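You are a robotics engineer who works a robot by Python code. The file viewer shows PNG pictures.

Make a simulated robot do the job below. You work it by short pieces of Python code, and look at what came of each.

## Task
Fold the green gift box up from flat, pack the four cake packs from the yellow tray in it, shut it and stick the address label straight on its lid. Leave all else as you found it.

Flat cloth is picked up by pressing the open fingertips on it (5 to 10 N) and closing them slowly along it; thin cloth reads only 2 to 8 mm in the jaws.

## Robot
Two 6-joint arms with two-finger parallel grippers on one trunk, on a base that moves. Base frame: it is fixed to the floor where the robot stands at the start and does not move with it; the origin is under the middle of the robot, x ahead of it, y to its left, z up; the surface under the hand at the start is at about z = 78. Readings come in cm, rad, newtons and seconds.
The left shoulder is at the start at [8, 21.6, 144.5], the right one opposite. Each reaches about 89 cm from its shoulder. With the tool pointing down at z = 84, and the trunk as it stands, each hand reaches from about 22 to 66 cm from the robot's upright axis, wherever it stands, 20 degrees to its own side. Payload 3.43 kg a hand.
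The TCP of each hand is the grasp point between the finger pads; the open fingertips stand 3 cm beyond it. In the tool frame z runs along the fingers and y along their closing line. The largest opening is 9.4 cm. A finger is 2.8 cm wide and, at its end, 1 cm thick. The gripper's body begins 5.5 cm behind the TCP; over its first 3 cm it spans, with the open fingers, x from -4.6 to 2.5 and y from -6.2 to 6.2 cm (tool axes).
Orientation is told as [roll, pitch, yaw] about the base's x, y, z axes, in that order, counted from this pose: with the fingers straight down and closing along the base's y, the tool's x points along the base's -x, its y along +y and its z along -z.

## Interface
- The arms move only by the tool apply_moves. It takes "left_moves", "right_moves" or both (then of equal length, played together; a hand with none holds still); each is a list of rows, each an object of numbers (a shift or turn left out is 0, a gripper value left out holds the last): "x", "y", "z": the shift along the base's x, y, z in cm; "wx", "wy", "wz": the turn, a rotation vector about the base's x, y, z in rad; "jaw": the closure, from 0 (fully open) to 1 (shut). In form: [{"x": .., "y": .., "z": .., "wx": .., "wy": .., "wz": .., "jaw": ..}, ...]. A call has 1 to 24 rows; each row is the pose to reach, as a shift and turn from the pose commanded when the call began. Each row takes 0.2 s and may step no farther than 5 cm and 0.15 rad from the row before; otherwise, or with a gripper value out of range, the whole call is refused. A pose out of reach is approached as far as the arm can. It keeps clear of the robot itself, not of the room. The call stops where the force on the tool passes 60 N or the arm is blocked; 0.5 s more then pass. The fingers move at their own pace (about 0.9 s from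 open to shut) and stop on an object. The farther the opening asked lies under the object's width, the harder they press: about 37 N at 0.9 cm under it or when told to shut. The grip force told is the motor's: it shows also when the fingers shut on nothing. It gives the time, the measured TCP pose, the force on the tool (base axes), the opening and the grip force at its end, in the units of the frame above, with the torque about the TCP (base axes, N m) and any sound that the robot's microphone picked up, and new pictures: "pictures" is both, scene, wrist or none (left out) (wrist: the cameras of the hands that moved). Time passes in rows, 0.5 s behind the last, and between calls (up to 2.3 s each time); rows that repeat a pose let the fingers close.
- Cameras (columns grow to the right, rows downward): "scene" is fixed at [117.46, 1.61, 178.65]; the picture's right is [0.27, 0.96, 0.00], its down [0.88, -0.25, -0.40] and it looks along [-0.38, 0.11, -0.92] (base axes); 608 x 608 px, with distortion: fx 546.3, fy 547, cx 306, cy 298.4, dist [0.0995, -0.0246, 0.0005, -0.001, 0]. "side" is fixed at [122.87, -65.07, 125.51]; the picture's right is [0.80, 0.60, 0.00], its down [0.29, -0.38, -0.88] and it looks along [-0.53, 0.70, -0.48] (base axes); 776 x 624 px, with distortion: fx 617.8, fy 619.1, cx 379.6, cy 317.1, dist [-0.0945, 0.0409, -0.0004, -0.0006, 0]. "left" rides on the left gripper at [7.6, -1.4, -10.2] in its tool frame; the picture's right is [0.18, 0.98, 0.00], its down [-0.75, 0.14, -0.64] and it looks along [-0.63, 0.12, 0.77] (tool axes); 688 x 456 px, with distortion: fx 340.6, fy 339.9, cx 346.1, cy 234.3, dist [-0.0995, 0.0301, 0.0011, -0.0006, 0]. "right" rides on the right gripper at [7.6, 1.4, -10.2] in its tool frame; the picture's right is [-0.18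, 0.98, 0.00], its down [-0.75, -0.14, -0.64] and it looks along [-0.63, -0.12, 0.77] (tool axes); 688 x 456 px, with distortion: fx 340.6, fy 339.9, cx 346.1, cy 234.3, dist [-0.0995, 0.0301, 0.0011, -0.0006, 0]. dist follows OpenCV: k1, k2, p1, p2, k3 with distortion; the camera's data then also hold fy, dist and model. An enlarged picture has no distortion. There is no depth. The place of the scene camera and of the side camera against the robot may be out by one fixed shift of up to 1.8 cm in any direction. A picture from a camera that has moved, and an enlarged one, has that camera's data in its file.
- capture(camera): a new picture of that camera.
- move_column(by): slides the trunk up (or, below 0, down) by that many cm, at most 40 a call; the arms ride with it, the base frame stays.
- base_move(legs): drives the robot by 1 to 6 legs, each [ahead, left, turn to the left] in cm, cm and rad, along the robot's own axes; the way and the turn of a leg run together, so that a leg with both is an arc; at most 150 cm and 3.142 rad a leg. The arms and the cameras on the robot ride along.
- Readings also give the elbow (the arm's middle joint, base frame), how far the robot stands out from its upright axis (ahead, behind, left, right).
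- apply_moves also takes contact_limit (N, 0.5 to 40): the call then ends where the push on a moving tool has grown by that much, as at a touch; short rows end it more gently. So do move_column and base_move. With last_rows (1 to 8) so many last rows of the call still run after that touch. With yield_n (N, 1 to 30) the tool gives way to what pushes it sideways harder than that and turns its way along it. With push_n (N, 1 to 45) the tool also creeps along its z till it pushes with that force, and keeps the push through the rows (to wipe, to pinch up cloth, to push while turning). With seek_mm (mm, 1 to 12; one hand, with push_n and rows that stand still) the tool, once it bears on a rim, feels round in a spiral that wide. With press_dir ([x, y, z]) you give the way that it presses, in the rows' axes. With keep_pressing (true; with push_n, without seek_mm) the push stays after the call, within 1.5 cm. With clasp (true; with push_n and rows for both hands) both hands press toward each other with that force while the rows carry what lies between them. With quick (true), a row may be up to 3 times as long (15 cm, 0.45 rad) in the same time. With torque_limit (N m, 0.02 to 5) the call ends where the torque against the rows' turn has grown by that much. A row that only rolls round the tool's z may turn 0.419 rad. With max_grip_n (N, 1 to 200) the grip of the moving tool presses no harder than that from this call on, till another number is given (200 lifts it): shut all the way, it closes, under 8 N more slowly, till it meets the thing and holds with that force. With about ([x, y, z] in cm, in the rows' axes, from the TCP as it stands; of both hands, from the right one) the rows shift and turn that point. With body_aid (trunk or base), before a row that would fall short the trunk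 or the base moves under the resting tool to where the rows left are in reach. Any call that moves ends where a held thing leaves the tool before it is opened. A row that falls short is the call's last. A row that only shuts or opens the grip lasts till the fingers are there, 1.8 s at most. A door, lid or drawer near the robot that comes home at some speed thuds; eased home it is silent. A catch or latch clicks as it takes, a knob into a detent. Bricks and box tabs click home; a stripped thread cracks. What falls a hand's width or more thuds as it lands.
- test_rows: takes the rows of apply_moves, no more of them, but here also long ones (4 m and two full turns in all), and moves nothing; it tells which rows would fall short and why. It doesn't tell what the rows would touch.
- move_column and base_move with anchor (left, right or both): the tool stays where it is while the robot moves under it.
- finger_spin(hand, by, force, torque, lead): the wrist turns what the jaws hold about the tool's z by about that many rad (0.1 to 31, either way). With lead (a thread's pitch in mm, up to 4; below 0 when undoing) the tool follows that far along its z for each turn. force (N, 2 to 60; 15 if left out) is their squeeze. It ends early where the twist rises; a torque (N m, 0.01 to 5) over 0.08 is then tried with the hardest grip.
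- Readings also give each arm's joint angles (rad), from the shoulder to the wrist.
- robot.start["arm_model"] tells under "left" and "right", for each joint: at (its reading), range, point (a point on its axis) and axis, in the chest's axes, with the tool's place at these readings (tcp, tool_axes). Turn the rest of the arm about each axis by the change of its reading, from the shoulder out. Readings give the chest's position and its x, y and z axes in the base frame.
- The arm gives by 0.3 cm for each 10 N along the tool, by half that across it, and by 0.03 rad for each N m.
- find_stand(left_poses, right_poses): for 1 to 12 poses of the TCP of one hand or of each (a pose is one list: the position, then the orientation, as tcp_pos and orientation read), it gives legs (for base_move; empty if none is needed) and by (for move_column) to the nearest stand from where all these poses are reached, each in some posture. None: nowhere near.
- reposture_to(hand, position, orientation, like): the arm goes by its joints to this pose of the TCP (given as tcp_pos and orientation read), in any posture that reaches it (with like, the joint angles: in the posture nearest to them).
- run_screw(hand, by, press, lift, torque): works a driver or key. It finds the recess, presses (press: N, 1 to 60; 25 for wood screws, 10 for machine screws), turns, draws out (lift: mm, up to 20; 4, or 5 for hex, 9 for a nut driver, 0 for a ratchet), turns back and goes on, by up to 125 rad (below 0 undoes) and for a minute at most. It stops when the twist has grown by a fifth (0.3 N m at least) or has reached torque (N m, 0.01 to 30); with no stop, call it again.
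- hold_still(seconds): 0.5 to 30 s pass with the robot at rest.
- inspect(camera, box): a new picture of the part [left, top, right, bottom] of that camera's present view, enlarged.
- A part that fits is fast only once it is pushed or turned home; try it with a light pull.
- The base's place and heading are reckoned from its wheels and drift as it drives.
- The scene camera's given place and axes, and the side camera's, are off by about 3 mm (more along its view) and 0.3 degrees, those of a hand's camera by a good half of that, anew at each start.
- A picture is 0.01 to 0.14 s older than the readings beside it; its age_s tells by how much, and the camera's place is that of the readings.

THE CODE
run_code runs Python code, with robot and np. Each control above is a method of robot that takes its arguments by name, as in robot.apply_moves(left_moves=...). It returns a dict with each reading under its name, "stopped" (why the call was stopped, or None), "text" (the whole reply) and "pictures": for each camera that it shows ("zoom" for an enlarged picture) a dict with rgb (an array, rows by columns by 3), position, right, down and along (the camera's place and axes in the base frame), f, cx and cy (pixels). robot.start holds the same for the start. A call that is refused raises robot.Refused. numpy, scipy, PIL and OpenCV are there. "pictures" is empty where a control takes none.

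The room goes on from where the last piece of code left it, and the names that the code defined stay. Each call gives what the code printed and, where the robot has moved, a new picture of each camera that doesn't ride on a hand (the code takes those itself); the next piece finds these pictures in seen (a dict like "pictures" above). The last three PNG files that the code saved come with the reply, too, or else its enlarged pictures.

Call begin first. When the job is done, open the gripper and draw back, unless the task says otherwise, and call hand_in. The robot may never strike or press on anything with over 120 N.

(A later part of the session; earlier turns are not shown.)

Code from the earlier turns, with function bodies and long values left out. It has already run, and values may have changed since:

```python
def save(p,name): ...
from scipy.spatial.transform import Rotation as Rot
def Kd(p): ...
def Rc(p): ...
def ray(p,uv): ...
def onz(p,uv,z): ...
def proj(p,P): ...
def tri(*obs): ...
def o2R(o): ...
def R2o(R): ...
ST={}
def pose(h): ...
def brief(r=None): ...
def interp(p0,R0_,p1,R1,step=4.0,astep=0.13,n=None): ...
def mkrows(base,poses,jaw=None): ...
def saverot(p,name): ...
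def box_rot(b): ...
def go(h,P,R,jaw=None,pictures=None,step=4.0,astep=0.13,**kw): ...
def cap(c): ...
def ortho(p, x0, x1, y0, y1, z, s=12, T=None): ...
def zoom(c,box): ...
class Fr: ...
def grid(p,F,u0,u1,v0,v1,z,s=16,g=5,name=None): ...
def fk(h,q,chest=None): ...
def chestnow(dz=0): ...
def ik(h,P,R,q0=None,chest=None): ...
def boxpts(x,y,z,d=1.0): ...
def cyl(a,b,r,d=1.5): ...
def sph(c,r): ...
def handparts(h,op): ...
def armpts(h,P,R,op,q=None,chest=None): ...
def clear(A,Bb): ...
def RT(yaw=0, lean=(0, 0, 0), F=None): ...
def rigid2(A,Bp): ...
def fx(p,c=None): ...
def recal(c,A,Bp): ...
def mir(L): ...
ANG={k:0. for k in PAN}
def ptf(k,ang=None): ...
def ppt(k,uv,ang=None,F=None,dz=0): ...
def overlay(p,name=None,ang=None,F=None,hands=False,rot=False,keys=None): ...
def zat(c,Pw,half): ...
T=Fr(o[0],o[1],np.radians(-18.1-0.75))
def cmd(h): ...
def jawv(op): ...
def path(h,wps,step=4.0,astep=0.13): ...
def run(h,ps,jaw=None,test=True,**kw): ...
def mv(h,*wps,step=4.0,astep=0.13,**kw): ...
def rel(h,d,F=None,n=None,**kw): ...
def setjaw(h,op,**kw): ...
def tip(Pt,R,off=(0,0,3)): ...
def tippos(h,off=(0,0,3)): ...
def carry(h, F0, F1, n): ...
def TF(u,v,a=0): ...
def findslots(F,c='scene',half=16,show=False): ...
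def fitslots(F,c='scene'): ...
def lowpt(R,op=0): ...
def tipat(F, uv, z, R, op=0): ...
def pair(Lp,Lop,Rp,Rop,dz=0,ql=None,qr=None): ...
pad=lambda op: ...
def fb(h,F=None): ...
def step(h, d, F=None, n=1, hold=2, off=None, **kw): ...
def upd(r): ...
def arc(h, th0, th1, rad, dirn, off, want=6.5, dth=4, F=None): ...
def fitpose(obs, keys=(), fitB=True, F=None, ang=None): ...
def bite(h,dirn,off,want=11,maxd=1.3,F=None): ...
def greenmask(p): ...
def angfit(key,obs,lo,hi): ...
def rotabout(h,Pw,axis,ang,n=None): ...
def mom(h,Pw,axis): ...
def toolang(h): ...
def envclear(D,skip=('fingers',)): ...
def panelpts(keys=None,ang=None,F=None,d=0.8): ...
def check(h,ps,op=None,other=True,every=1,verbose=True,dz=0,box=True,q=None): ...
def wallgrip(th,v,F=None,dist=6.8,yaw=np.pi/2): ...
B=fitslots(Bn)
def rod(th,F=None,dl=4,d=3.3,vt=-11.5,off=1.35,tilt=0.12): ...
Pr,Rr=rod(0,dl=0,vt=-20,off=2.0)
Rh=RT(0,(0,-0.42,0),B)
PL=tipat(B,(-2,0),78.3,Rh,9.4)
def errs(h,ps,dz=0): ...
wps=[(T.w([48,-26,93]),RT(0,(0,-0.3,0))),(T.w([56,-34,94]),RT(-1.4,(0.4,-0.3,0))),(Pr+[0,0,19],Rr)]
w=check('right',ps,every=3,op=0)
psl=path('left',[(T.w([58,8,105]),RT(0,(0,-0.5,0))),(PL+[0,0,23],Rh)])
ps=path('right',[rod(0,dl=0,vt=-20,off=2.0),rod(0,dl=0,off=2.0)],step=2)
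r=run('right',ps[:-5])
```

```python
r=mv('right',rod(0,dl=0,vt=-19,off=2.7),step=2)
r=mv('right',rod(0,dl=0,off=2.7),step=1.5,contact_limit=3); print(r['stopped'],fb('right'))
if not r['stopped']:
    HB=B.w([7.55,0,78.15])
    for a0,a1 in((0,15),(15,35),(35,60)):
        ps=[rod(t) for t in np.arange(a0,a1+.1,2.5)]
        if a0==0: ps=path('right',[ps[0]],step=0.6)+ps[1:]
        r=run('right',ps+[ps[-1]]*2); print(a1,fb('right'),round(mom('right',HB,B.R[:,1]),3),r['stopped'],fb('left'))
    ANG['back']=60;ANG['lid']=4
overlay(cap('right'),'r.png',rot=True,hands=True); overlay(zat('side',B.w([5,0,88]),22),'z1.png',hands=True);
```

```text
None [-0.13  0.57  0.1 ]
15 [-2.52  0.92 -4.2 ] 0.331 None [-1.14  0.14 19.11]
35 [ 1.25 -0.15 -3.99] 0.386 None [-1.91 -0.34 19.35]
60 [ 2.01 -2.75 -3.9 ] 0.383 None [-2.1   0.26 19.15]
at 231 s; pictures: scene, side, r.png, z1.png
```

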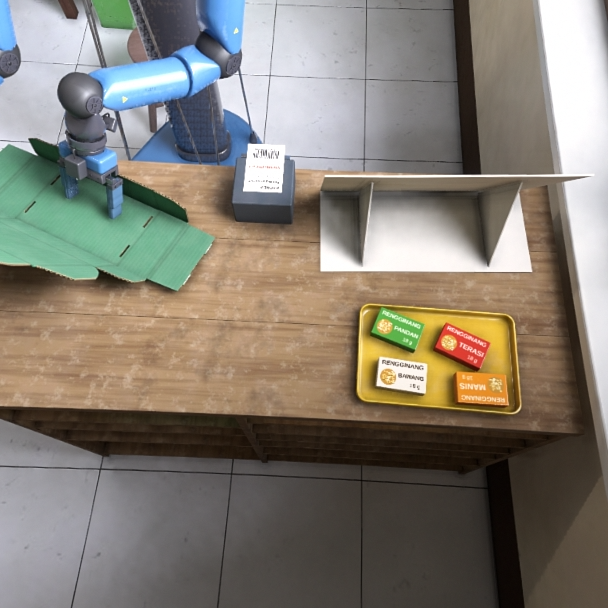

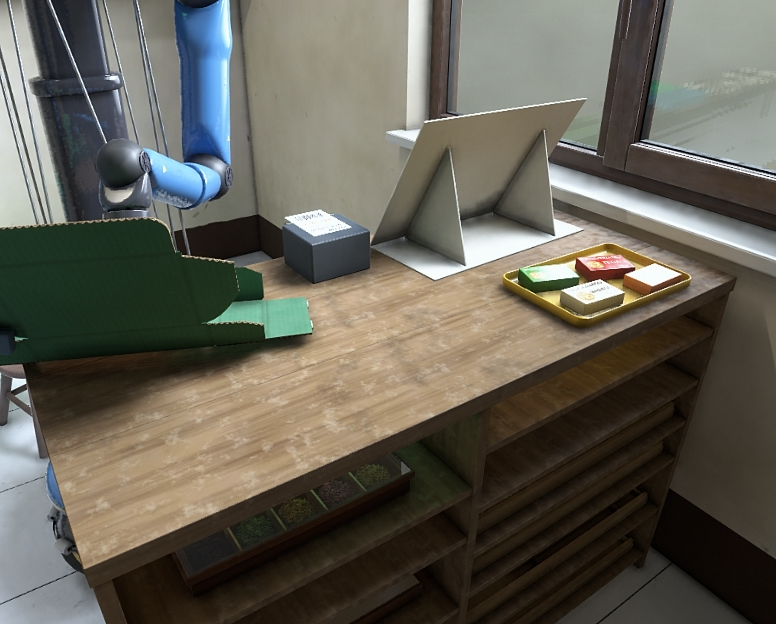

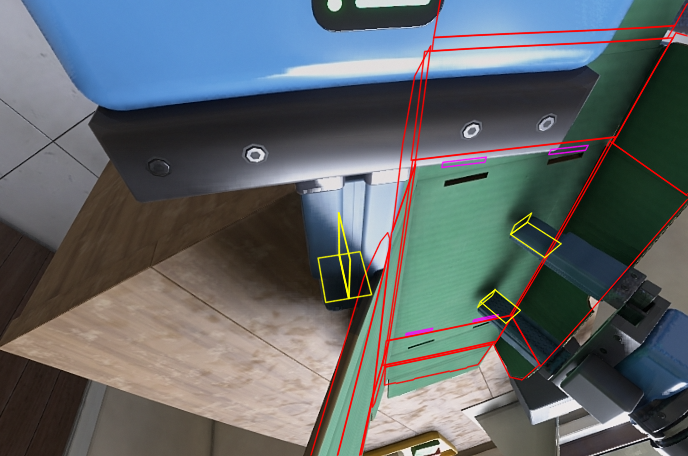

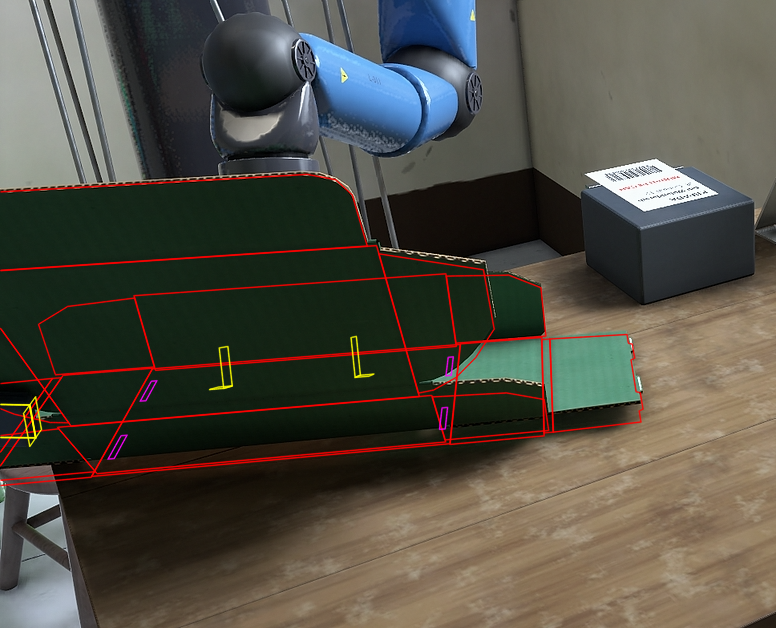

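```python
print(tippos('left',lowpt(Rh,9.4)[0]))
r=upd(robot.apply_moves(left_moves=[{}]*8,push_n=30,press_dir=[0,0,-1],keep_pressing=True)); print(fb('left'),tippos('left',lowpt(Rh,9.4)[0]),fb('right'))
for a0,a1 in((62.5,75),(77.5,90)):
    ps=[rod(t) for t in np.arange(a0,a1+.1,2.5)]
    r=run('right',ps+[ps[-1]]*2); print(a1,fb('right'),round(mom('right',HB,B.R[:,1]),3),r['stopped'],fb('left'),tippos('left',lowpt(Rh,9.4)[0]))
ANG['back']=90;ANG['lid']=4
overlay(cap('right'),'r.png',rot=True,hands=True); overlay(zat('side',B.w([5,0,90]),22),'z1.png',hands=True); overlay(zat('scene',B.w([3,6,86]),20),'z0.png',hands=True);
```

```text
[ 41.03 -27.1   78.77]
[-2.87  1.76 27.69] [ 40.95 -27.06  78.56] [-0.17 -2.02 -6.76]
75 [ 1.54 -3.51 -7.37] 0.355 None [-3.38  1.96 32.2 ] [ 41.05 -26.98  78.74]
90 [ 4.48 -5.13 -7.27] 0.36 None [-3.89  2.97 32.15] [ 40.92 -27.21  78.68]
at 236 s; pictures: scene, side, r.png, z1.png, z0.png
```

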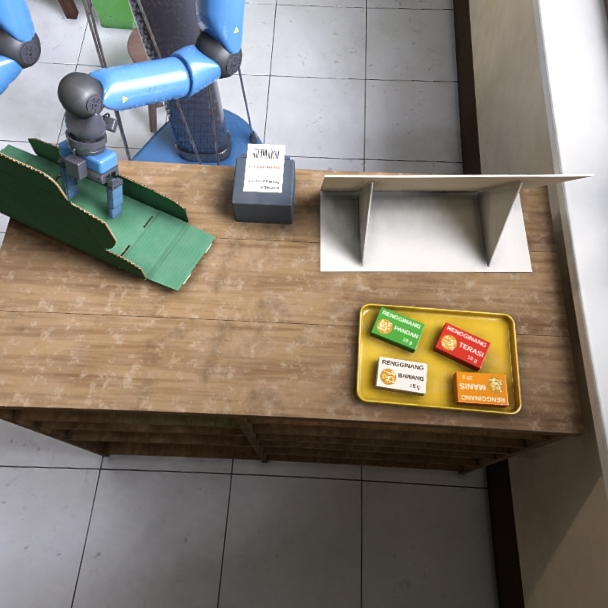

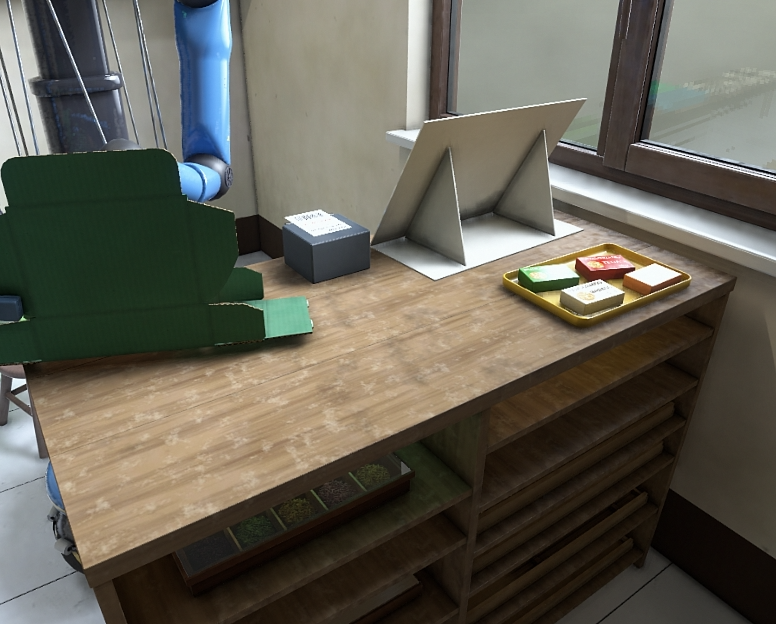

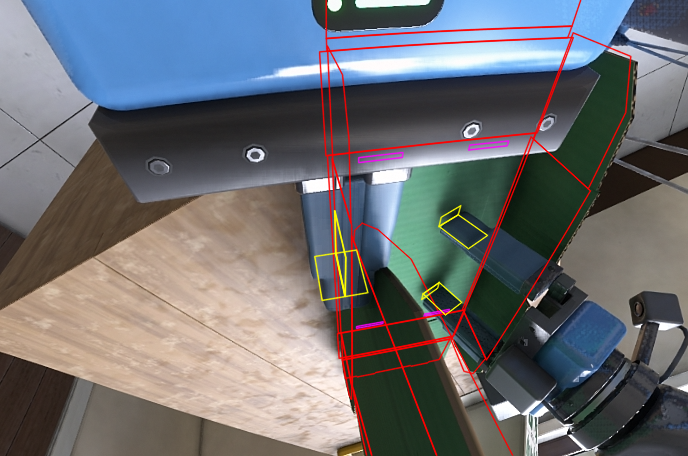

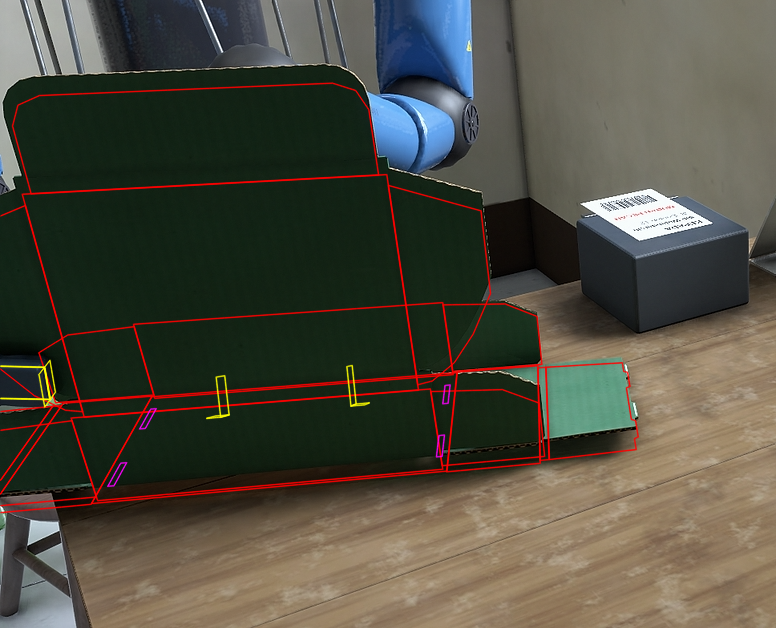

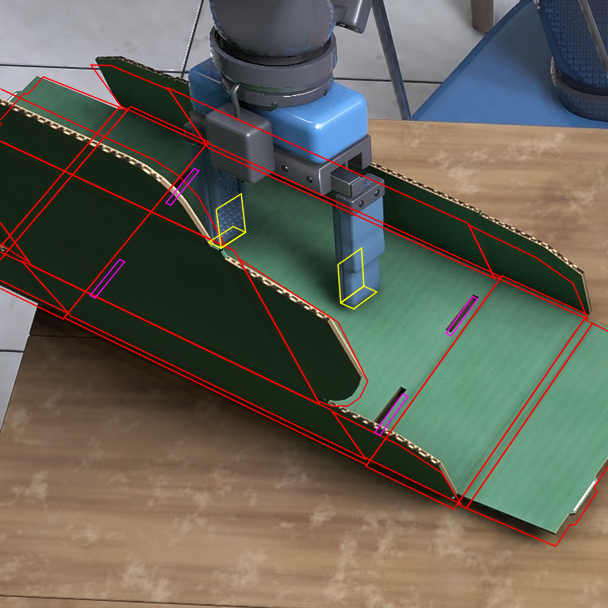

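```python
for a0,a1 in((87.5,70),(67.5,50),(47.5,40)):
    ps=[rod(t) for t in np.arange(a0,a1-.1,-2.5)]
    r=run('right',ps+[ps[-1]]*2); print(a1,fb('right'),round(mom('right',HB,B.R[:,1]),3),r['stopped'],fb('left'),tippos('left',lowpt(Rh,9.4)[0]))
r=upd(robot.apply_moves(left_moves=[{}]*6,push_n=22,press_dir=[0,0,-1],keep_pressing=True))
ANG['back']=55;ANG['lid']=0
overlay(cap('right'),'r.png',rot=True,hands=True); z1=zat('side',B.w([5,0,88]),22); overlay(z1,'z1.png',hands=True); z0=zat('scene',B.w([3,6,86]),20); overlay(z0,'z0.png',hands=True);
```

```text
70 [-0.82 -4.79 -7.89] 0.112 None [ 0.43  4.51 27.55] [ 41.17 -27.17  78.44]
50 [ 0.11 -1.76 -0.88] 0.059 None [ 1.36  2.84 30.69] [ 41.17 -27.24  78.32]
40 [-0.07  0.2  -0.07] 0.01 None [ 1.56  2.84 29.7 ] [ 41.17 -27.24  78.32]
at 243 s; pictures: scene, side, r.png, z1.png, z0.png
```

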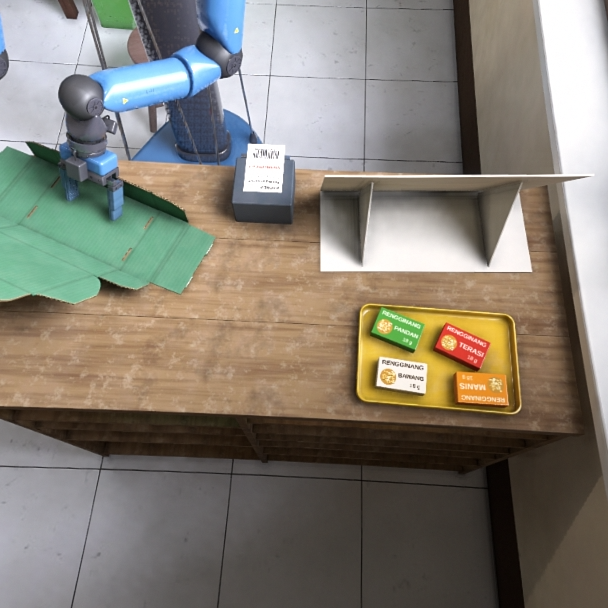

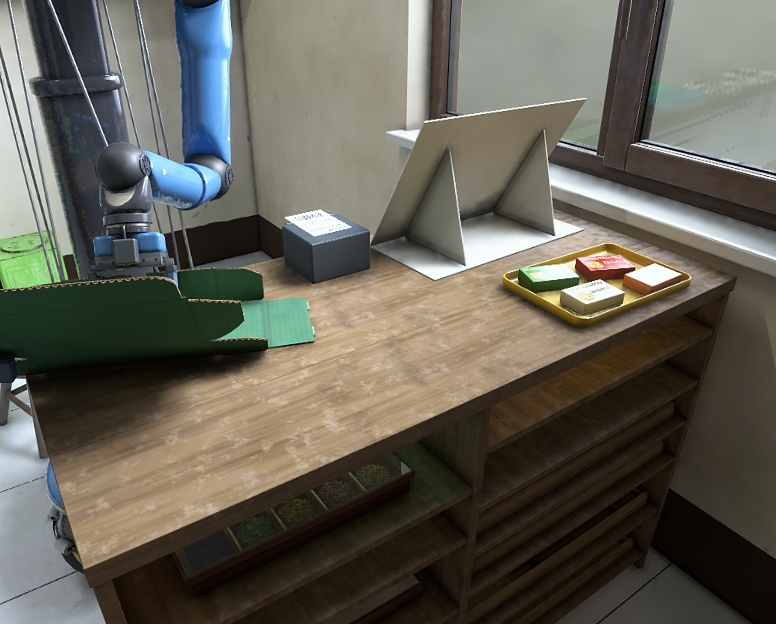

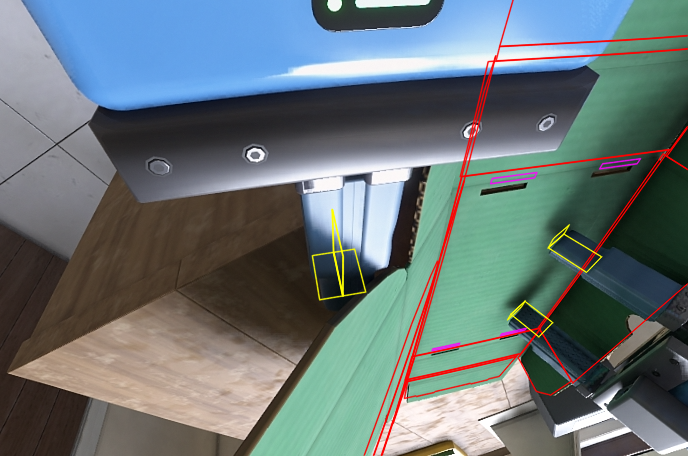

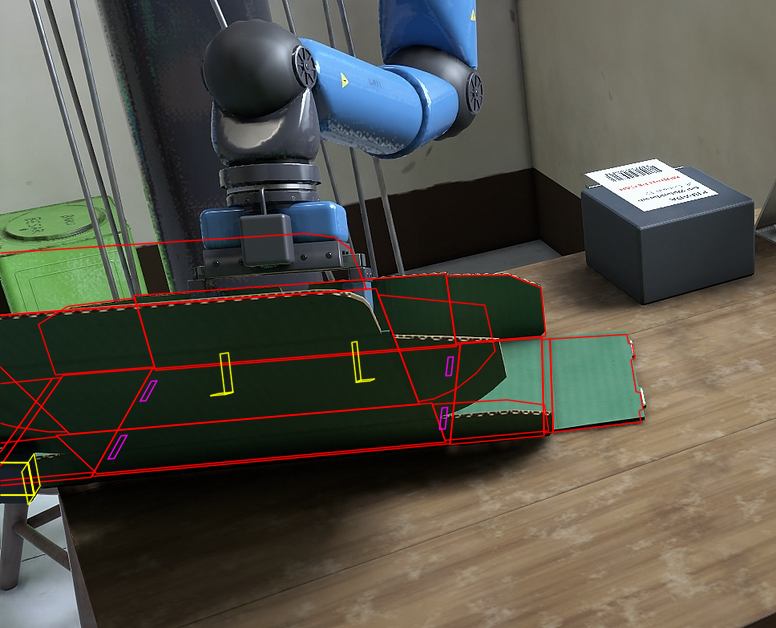

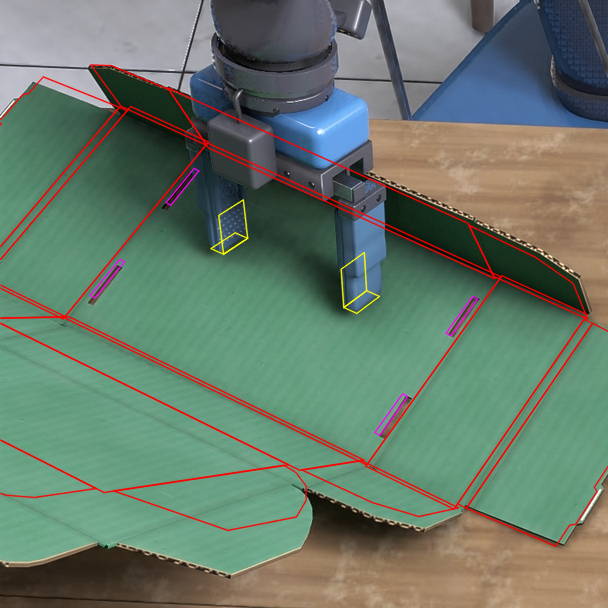

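```python
B,ANG=fitpose([(z0,'base',(-4.04,11.15),(463,317)),(z0,'base',(4.04,11.15),(396,417)),(z0,'base',(4.04,-11.15),(106,285)),(z0,'dustL',(26.5,16.25),(232,574)),(z0,'dustL',(20.8,16.25),(299,551)),(z0,'beL',(13.7,16.3),(424,527))],keys=('back','lid'))
def support(R,n,op=0):
    o=op/2+0.9; c=np.array([(x,y,3) for x in(-1.1,1.1) for y in(-o,o)]); return c[np.argmax((c@R.T)@n)]
def pushback(th,rho=5.6,gap=0,v=-10.0,yaw=0.33,tilt=0.12):
    t=np.radians(th); e=np.array([np.cos(t),0,np.sin(t)]); n=np.array([-np.sin(t),0,np.cos(t)])
    R=B.R@Rot.from_euler('z',yaw).as_matrix()@B.R.T@RT(-np.pi/2,(np.pi/2-tilt,0,0),B)
    s=support(R,B.R@n); h=(R@(s-np.array([0,0,3])))@(B.R@n)
    C=np.array([7.55,v,78.15])+e*rho-n*(0.15+gap+h)
    return tip(B.w(C),R),R
a0=ANG['back']
P,R=cmd('right')
ps=path('right',[(P+B.R@np.array([0.8,-1,-1.2]),R),pushback(a0,rho=6,gap=1.2,v=-14),pushback(a0,rho=5.6,gap=0.5)],step=1.5,astep=0.08); check('right',ps)
for th in(60,90,116):
    ANG['back']=th; check('right',[pushback(th,rho=5)])
ANG['back']=a0
print([T.l(armpts('right',*p,0)['fingers'])[:,2].min().round(1) for p in ps])
```

```text
fit res 2.35 dB [0.62 0.25 2.26] {'back': np.float64(45.7), 'lid': np.float64(2.5)}
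right n=10 ik 0.0 | other (13.7, 'fingers', 'fingers', 9) | env (7.0, 'body', 'table', 9) | box (1.1, 'body', 'beR', 9) | fingers (0.6, 'f', 'back', 9) | q [ 0.49  0.58  0.    0.65  1.3  -1.92  1.16]
right n=1 ik 0.0 | other (12.3, 'fingers', 'fingers', 0) | env (6.7, 'body', 'table', 0) | box (0.8, 'body', 'beR', 0) | fingers (0.3, 'f', 'back', 0) | q [ 0.49  0.48  0.    0.86  1.34 -1.95  1.27]
right n=1 ik 0.0 | other (10.1, 'fingers', 'fingers', 0) | env (6.4, 'body', 'table', 0) | box (0.9, 'body', 'beR', 0) | fingers (0.3, 'f', 'back', 0) | q [ 0.5   0.36  0.    1.09  1.39 -1.98  1.39]
right n=1 ik 0.0 | other (8.4, 'fingers', 'fingers', 0) | env (5.8, 'body', 'table', 0) | box (0.8, 'body', 'beR', 0) | fingers (0.3, 'f', 'back', 0) | q [ 0.5   0.29  0.    1.2   1.4  -1.99  1.43]
[np.float64(81.8), np.float64(81.2), np.float64(80.8), np.float64(80.5), np.float64(80.1), np.float64(79.7), np.float64(79.4), np.float64(79.5), np.float64(79.5), np.float64(79.6)]
at 243 s; pictures: none, as the robot has not moved
```

```python
B=fitslots(B)
B,ANG=fitpose([(z0,'dustL',(26.5,16.25),(232,574)),(z0,'dustL',(20.8,16.25),(299,551)),(z0,'beL',(12.4,18.7),(424,527)),(z0,'lid',(29.2,10.7),(102,548))],keys=('back','lid'),fitB=False)
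overlay(cap('right'),'r.png',rot=True,hands=True); overlay(z1,'z1.png',hands=True); overlay(z0,'z0.png',hands=True);
```

```text
slots 4 res 0.12 T [52.4  -8.99] ang -23.47
fit res 0.35 dB [0. 0. 0.] {'back': np.float64(46.6), 'lid': np.float64(1.4)}
at 243 s; pictures: r.png, z1.png, z0.png
```

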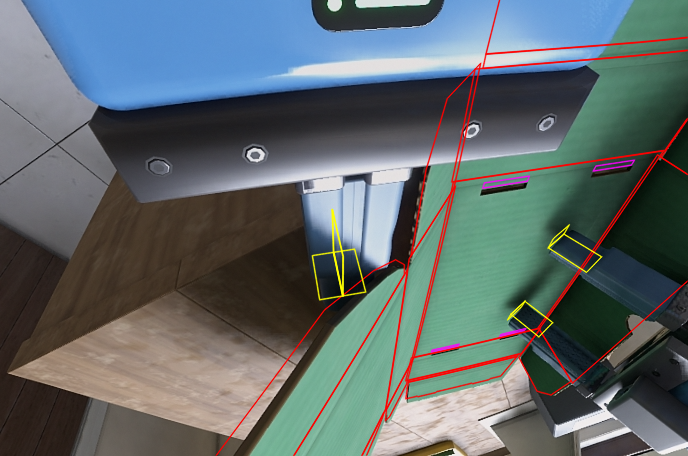

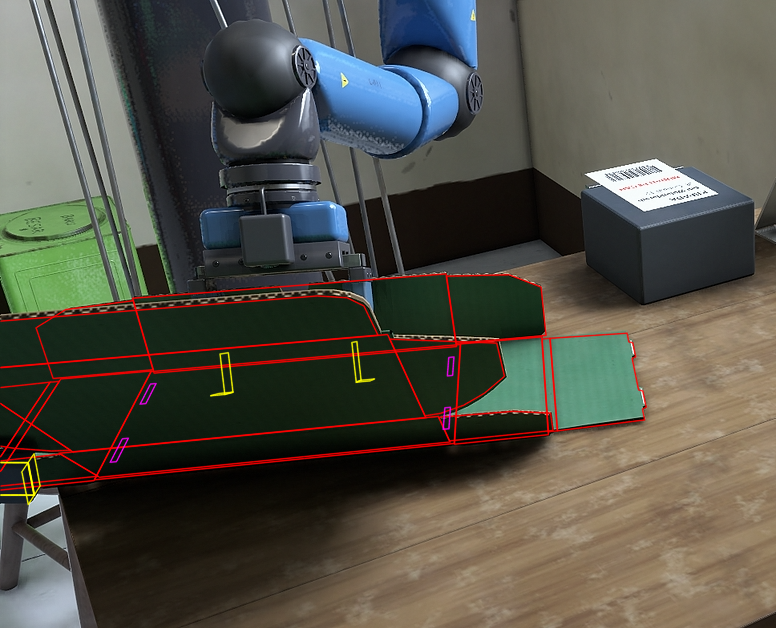

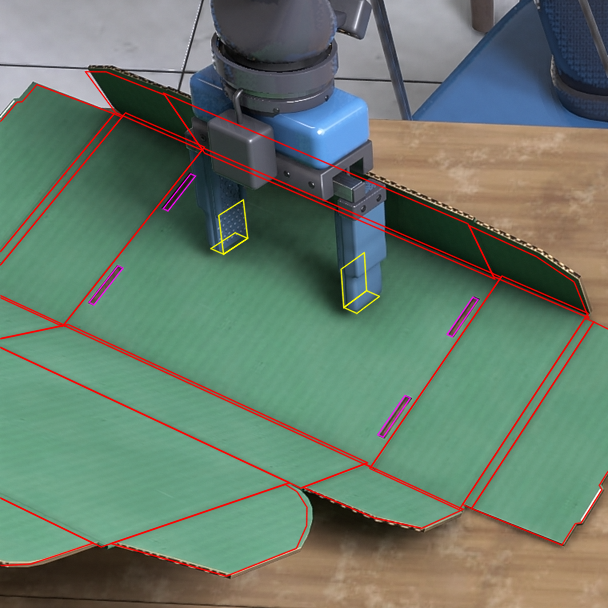

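```python
r=upd(robot.apply_moves(left_moves=[{}]*5,push_n=26,press_dir=[0,0,-1],keep_pressing=True))
pb=lambda th,rho=5.3,gap=0,v=-9.9: pushback(th,rho,gap,v,yaw=0.29)
a0=ANG['back']; ANG['dustR']=15
P,R=cmd('right')
ps=path('right',[(P+B.R@np.array([0.8,-1,-1.2]),R),pb(a0,rho=6,gap=1.2,v=-14),pb(a0,rho=5.3,gap=0.6)],step=1.5,astep=0.08)
r=run('right',ps); print(fb('right'))
HB=B.w([7.55,0,78.15])
rho=lambda t:np.interp(t,[45,116],[5.3,4.7])
for a0,a1 in((47,62),(65,77),(80,92)):
    ps=[pb(t,rho(t)) for t in np.arange(a0,a1+.1,3)]
    r=run('right',ps+[ps[-1]]*2); print(a1,fb('right'),round(mom('right',HB,B.R[:,1]),3),r['stopped'],fb('left'),tippos('left',lowpt(Rh,9.4)[0]))
ANG['back']=92;ANG['lid']=1
overlay(cap('right'),'r.png',rot=True,hands=True); overlay(zat('side',B.w([5,0,90]),22),'z1.png',hands=True); overlay(zat('scene',B.w([3,6,86]),20),'z0.png',hands=True);
```

```text
[-0.22 -0.06  0.9 ]
62 [ 1.57  0.65 -0.94] 0.109 None [ 1.52  1.98 25.95] [ 41.16 -27.24  78.33]
77 [ 2.59 -0.86 -1.52] 0.176 None [ 1.3   2.28 26.26] [ 41.14 -27.23  78.34]
92 [ 4.47  0.6  -2.79] 0.189 None [-1.27  1.89 26.5 ] [ 41.07 -27.19  78.34]
at 251 s; pictures: scene, side, r.png, z1.png, z0.png
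```

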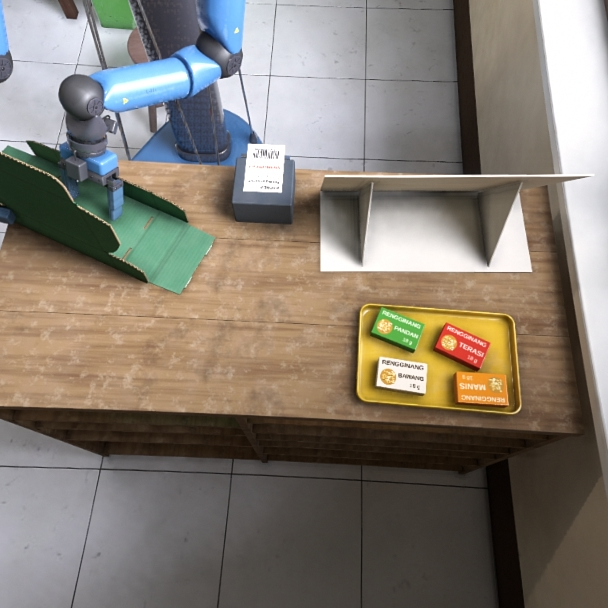

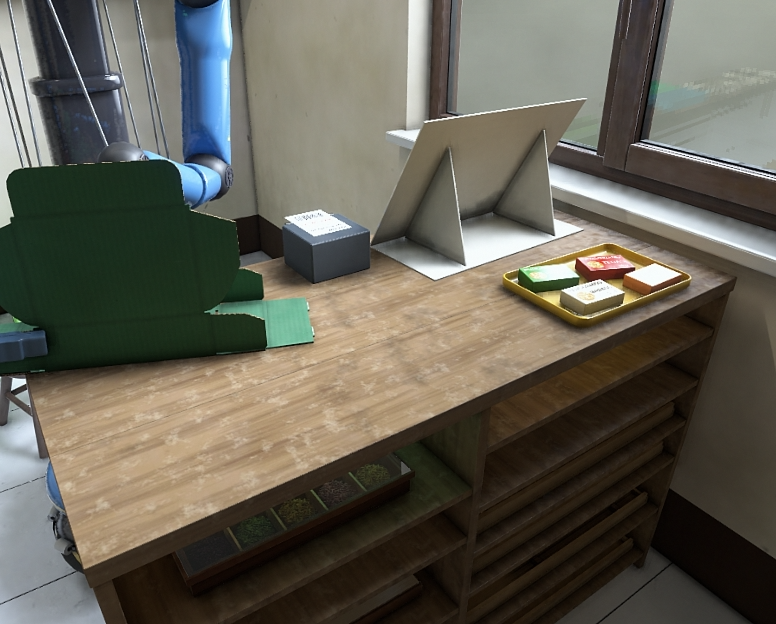

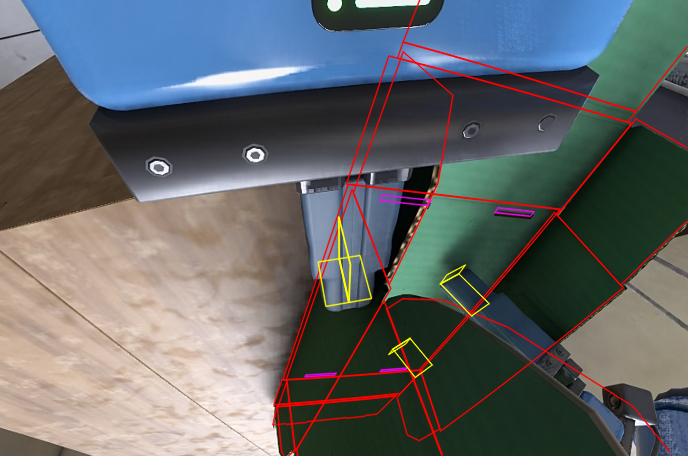

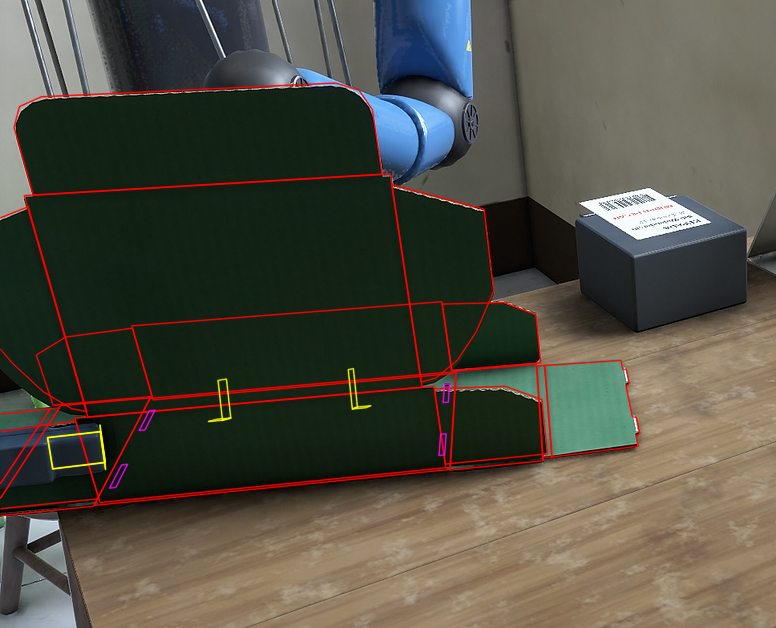

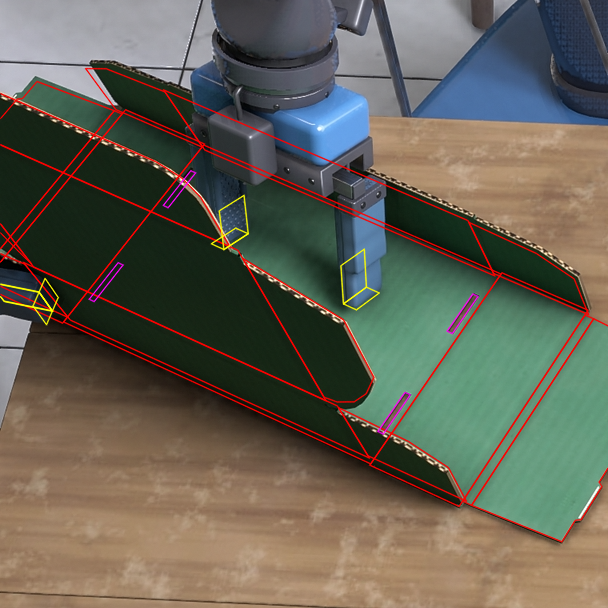

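```python
for a0,a1 in((94,104),(106,114)):
    ps=[pb(t,rho(t)) for t in np.arange(a0,a1+.1,2)]
    r=run('right',ps+[ps[-1]]*2); print(a1,fb('right'),round(mom('right',HB,B.R[:,1]),3),r['stopped'],fb('left'),tippos('left',lowpt(Rh,9.4)[0]))
r=upd(robot.hold_still(seconds=12)); print(fb('right'))
ANG['back']=114
overlay(zat('scene',B.w([3,6,88]),20),'z0.png',hands=True)
ps=[pb(t,rho(t)) for t in np.arange(112,75,-3)]; r=run('right',ps+[ps[-1]]*2); print(fb('right'))
ANG['back']=88
overlay(cap('right'),'r.png',rot=True,hands=True); z1=zat('scene',B.w([3,6,88]),20); overlay(z1,'z1.png',hands=True);
```

```text
104 [ 5.93 -2.46 -3.19] 0.235 None [-1.6   2.64 26.47] [ 41.16 -27.04  78.45]
114 [ 6.68  0.64 -2.36] 0.241 None [-2.15  1.87 27.17] [ 40.95 -27.08  78.47]
[ 4.57  1.24 -1.06]
[-0.34 -0.06  0.27]
at 269 s; pictures: scene, side, z0.png, r.png, z1.png
```

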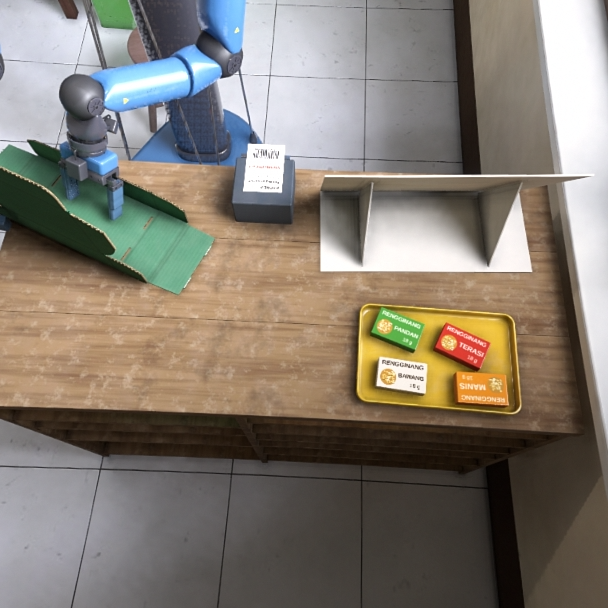

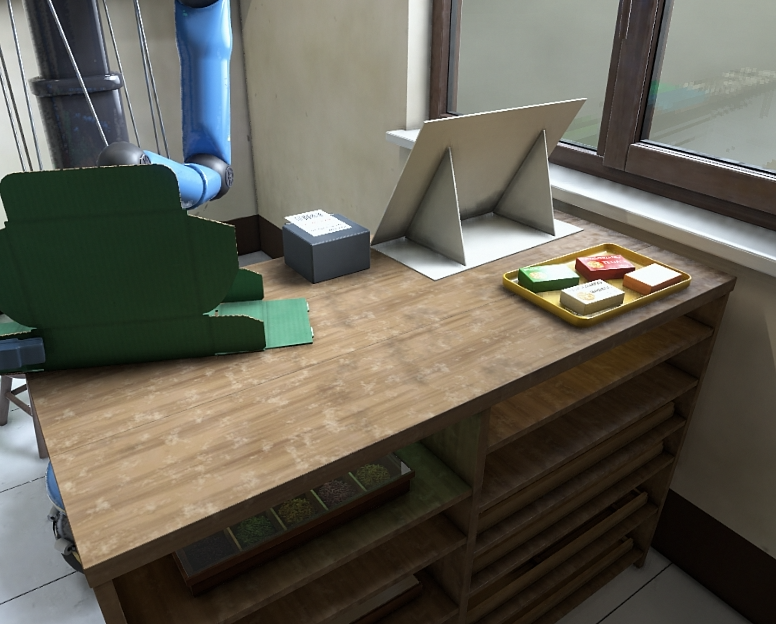

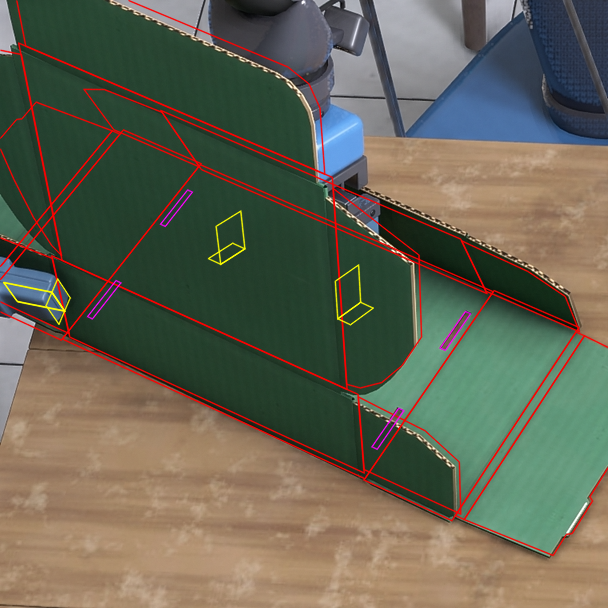

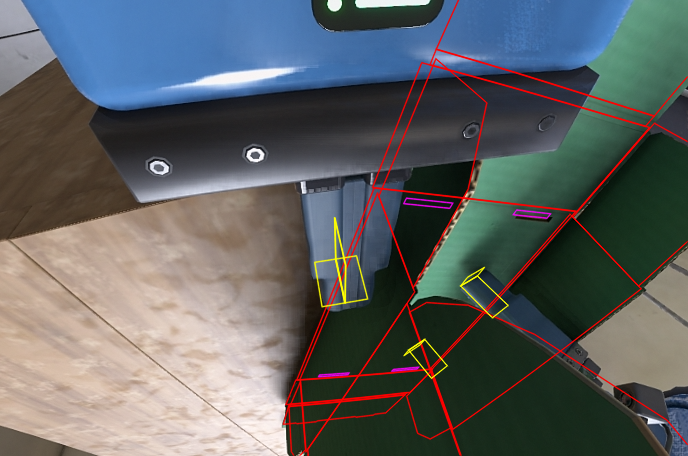

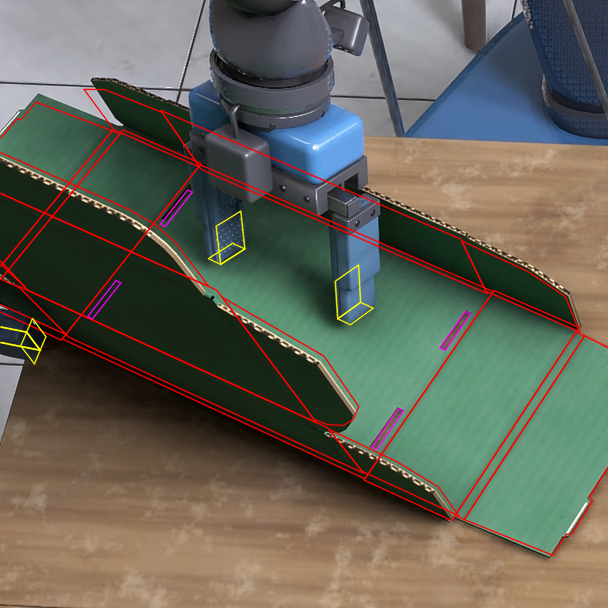

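```python
B,ANG=fitpose([(z1,'base',(-4.04,11.15),(455,330)),(z1,'inL',(7.1,25.3),(552,556)),(z1,'outL',(7.8,18.35),(460,518)),(z1,'inR',(-7.1,-25.3),(39,95)),
 (z1,'dustL',(26.5,16.25),(317,361),-0.15),(z1,'lid',(29.2,10.7),(209,297),-0.15),(z1,'beL',(13.7,16.3),(420,477),-0.15),(z1,'back',(14.2,11.5),(330,433),-0.15),(z1,'feR',(-12.4,-18.7),(92,79),-0.15),(z1,'feL',(-12.4,18.7),(571,293),-0.15)],keys=('back','lid','front'))
print(T.l(B.o),np.degrees(B.a-T.a))
overlay(z1,'z1.png',hands=True); overlay(cap('right'),'r.png',rot=True,hands=True); overlay(zat('side',B.w([5,0,90]),22),'z0.png',hands=True);
```

```text
fit res 1.31 dB [ 0.    0.34 -0.23] {'back': np.float64(86.5), 'lid': np.float64(0.9), 'front': np.float64(88.1)}
[52.29 -8.67  0.  ] -23.693255743437707
at 269 s; pictures: z1.png, r.png, z0.png
```

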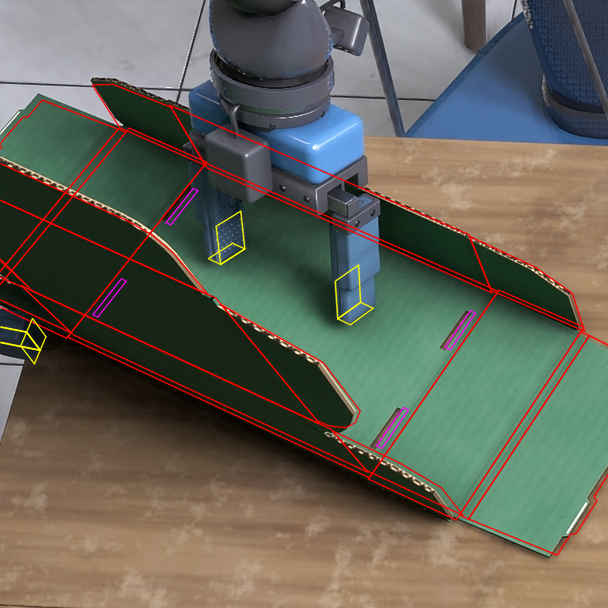

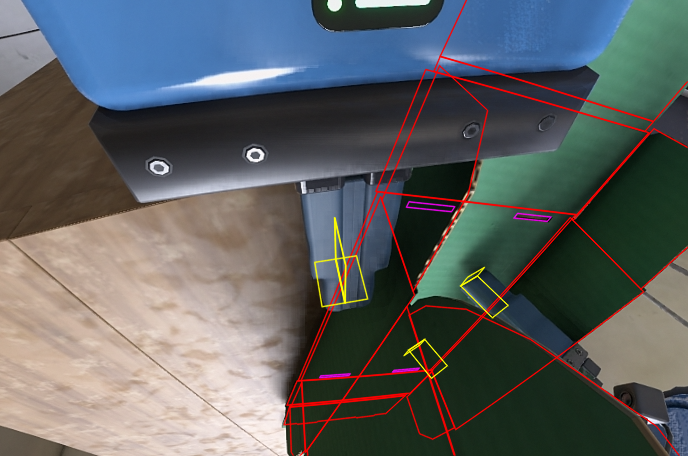

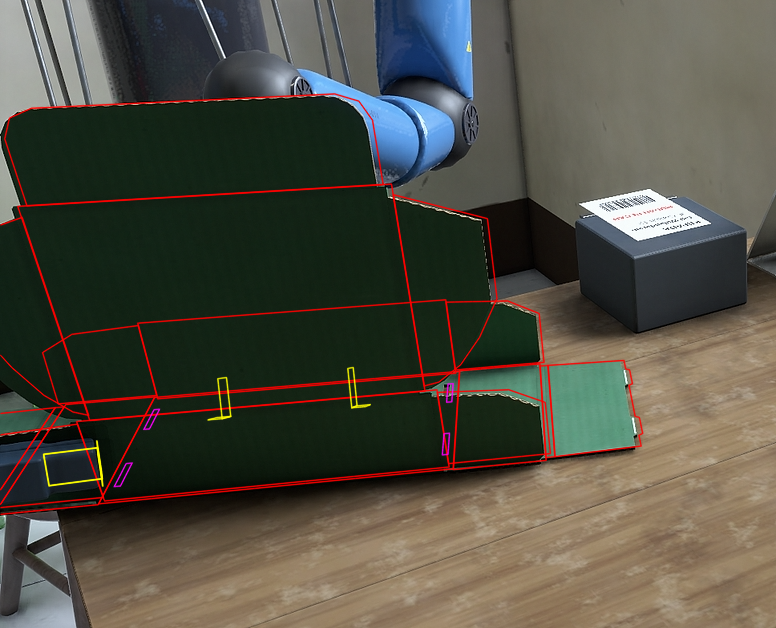

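```python
B=TF(52.35,-8.99,np.radians(-23.7)); ANG.update(back=85.5,lid=1.5,front=90)
ps=path('right',[pb(80,rho(80))],step=1)+[pb(t,rho(t)-0.3*(t-80)/37) for t in np.arange(83,117.5,2)]
r=run('right',ps+[ps[-1]]*2); print(fb('right'),r['stopped'],fb('left'),tippos('left',lowpt(Rh,9.4)[0]))
r=upd(robot.hold_still(seconds=12)); print(fb('right'))
ANG['back']=115
overlay(zat('scene',B.w([3,6,88]),20),'z0.png',hands=True)
ps=[pb(t,rho(t)-0.3*(t-80)/37) for t in np.arange(114,77,-3)]; r=run('right',ps+[ps[-1]]*2); print(fb('right'))
ANG['back']=89
overlay(cap('right'),'r.png',rot=True,hands=True); z1=zat('scene',B.w([3,6,88]),20); overlay(z1,'z1.png',hands=True);
```

```text
[3.37 2.07 1.63] None [-2.16  0.96 26.37] [ 40.93 -27.07  78.47]
[3.14 1.08 0.33]
[-0.06 -0.   -0.18]
at 289 s; pictures: scene, side, z0.png, r.png, z1.png
```

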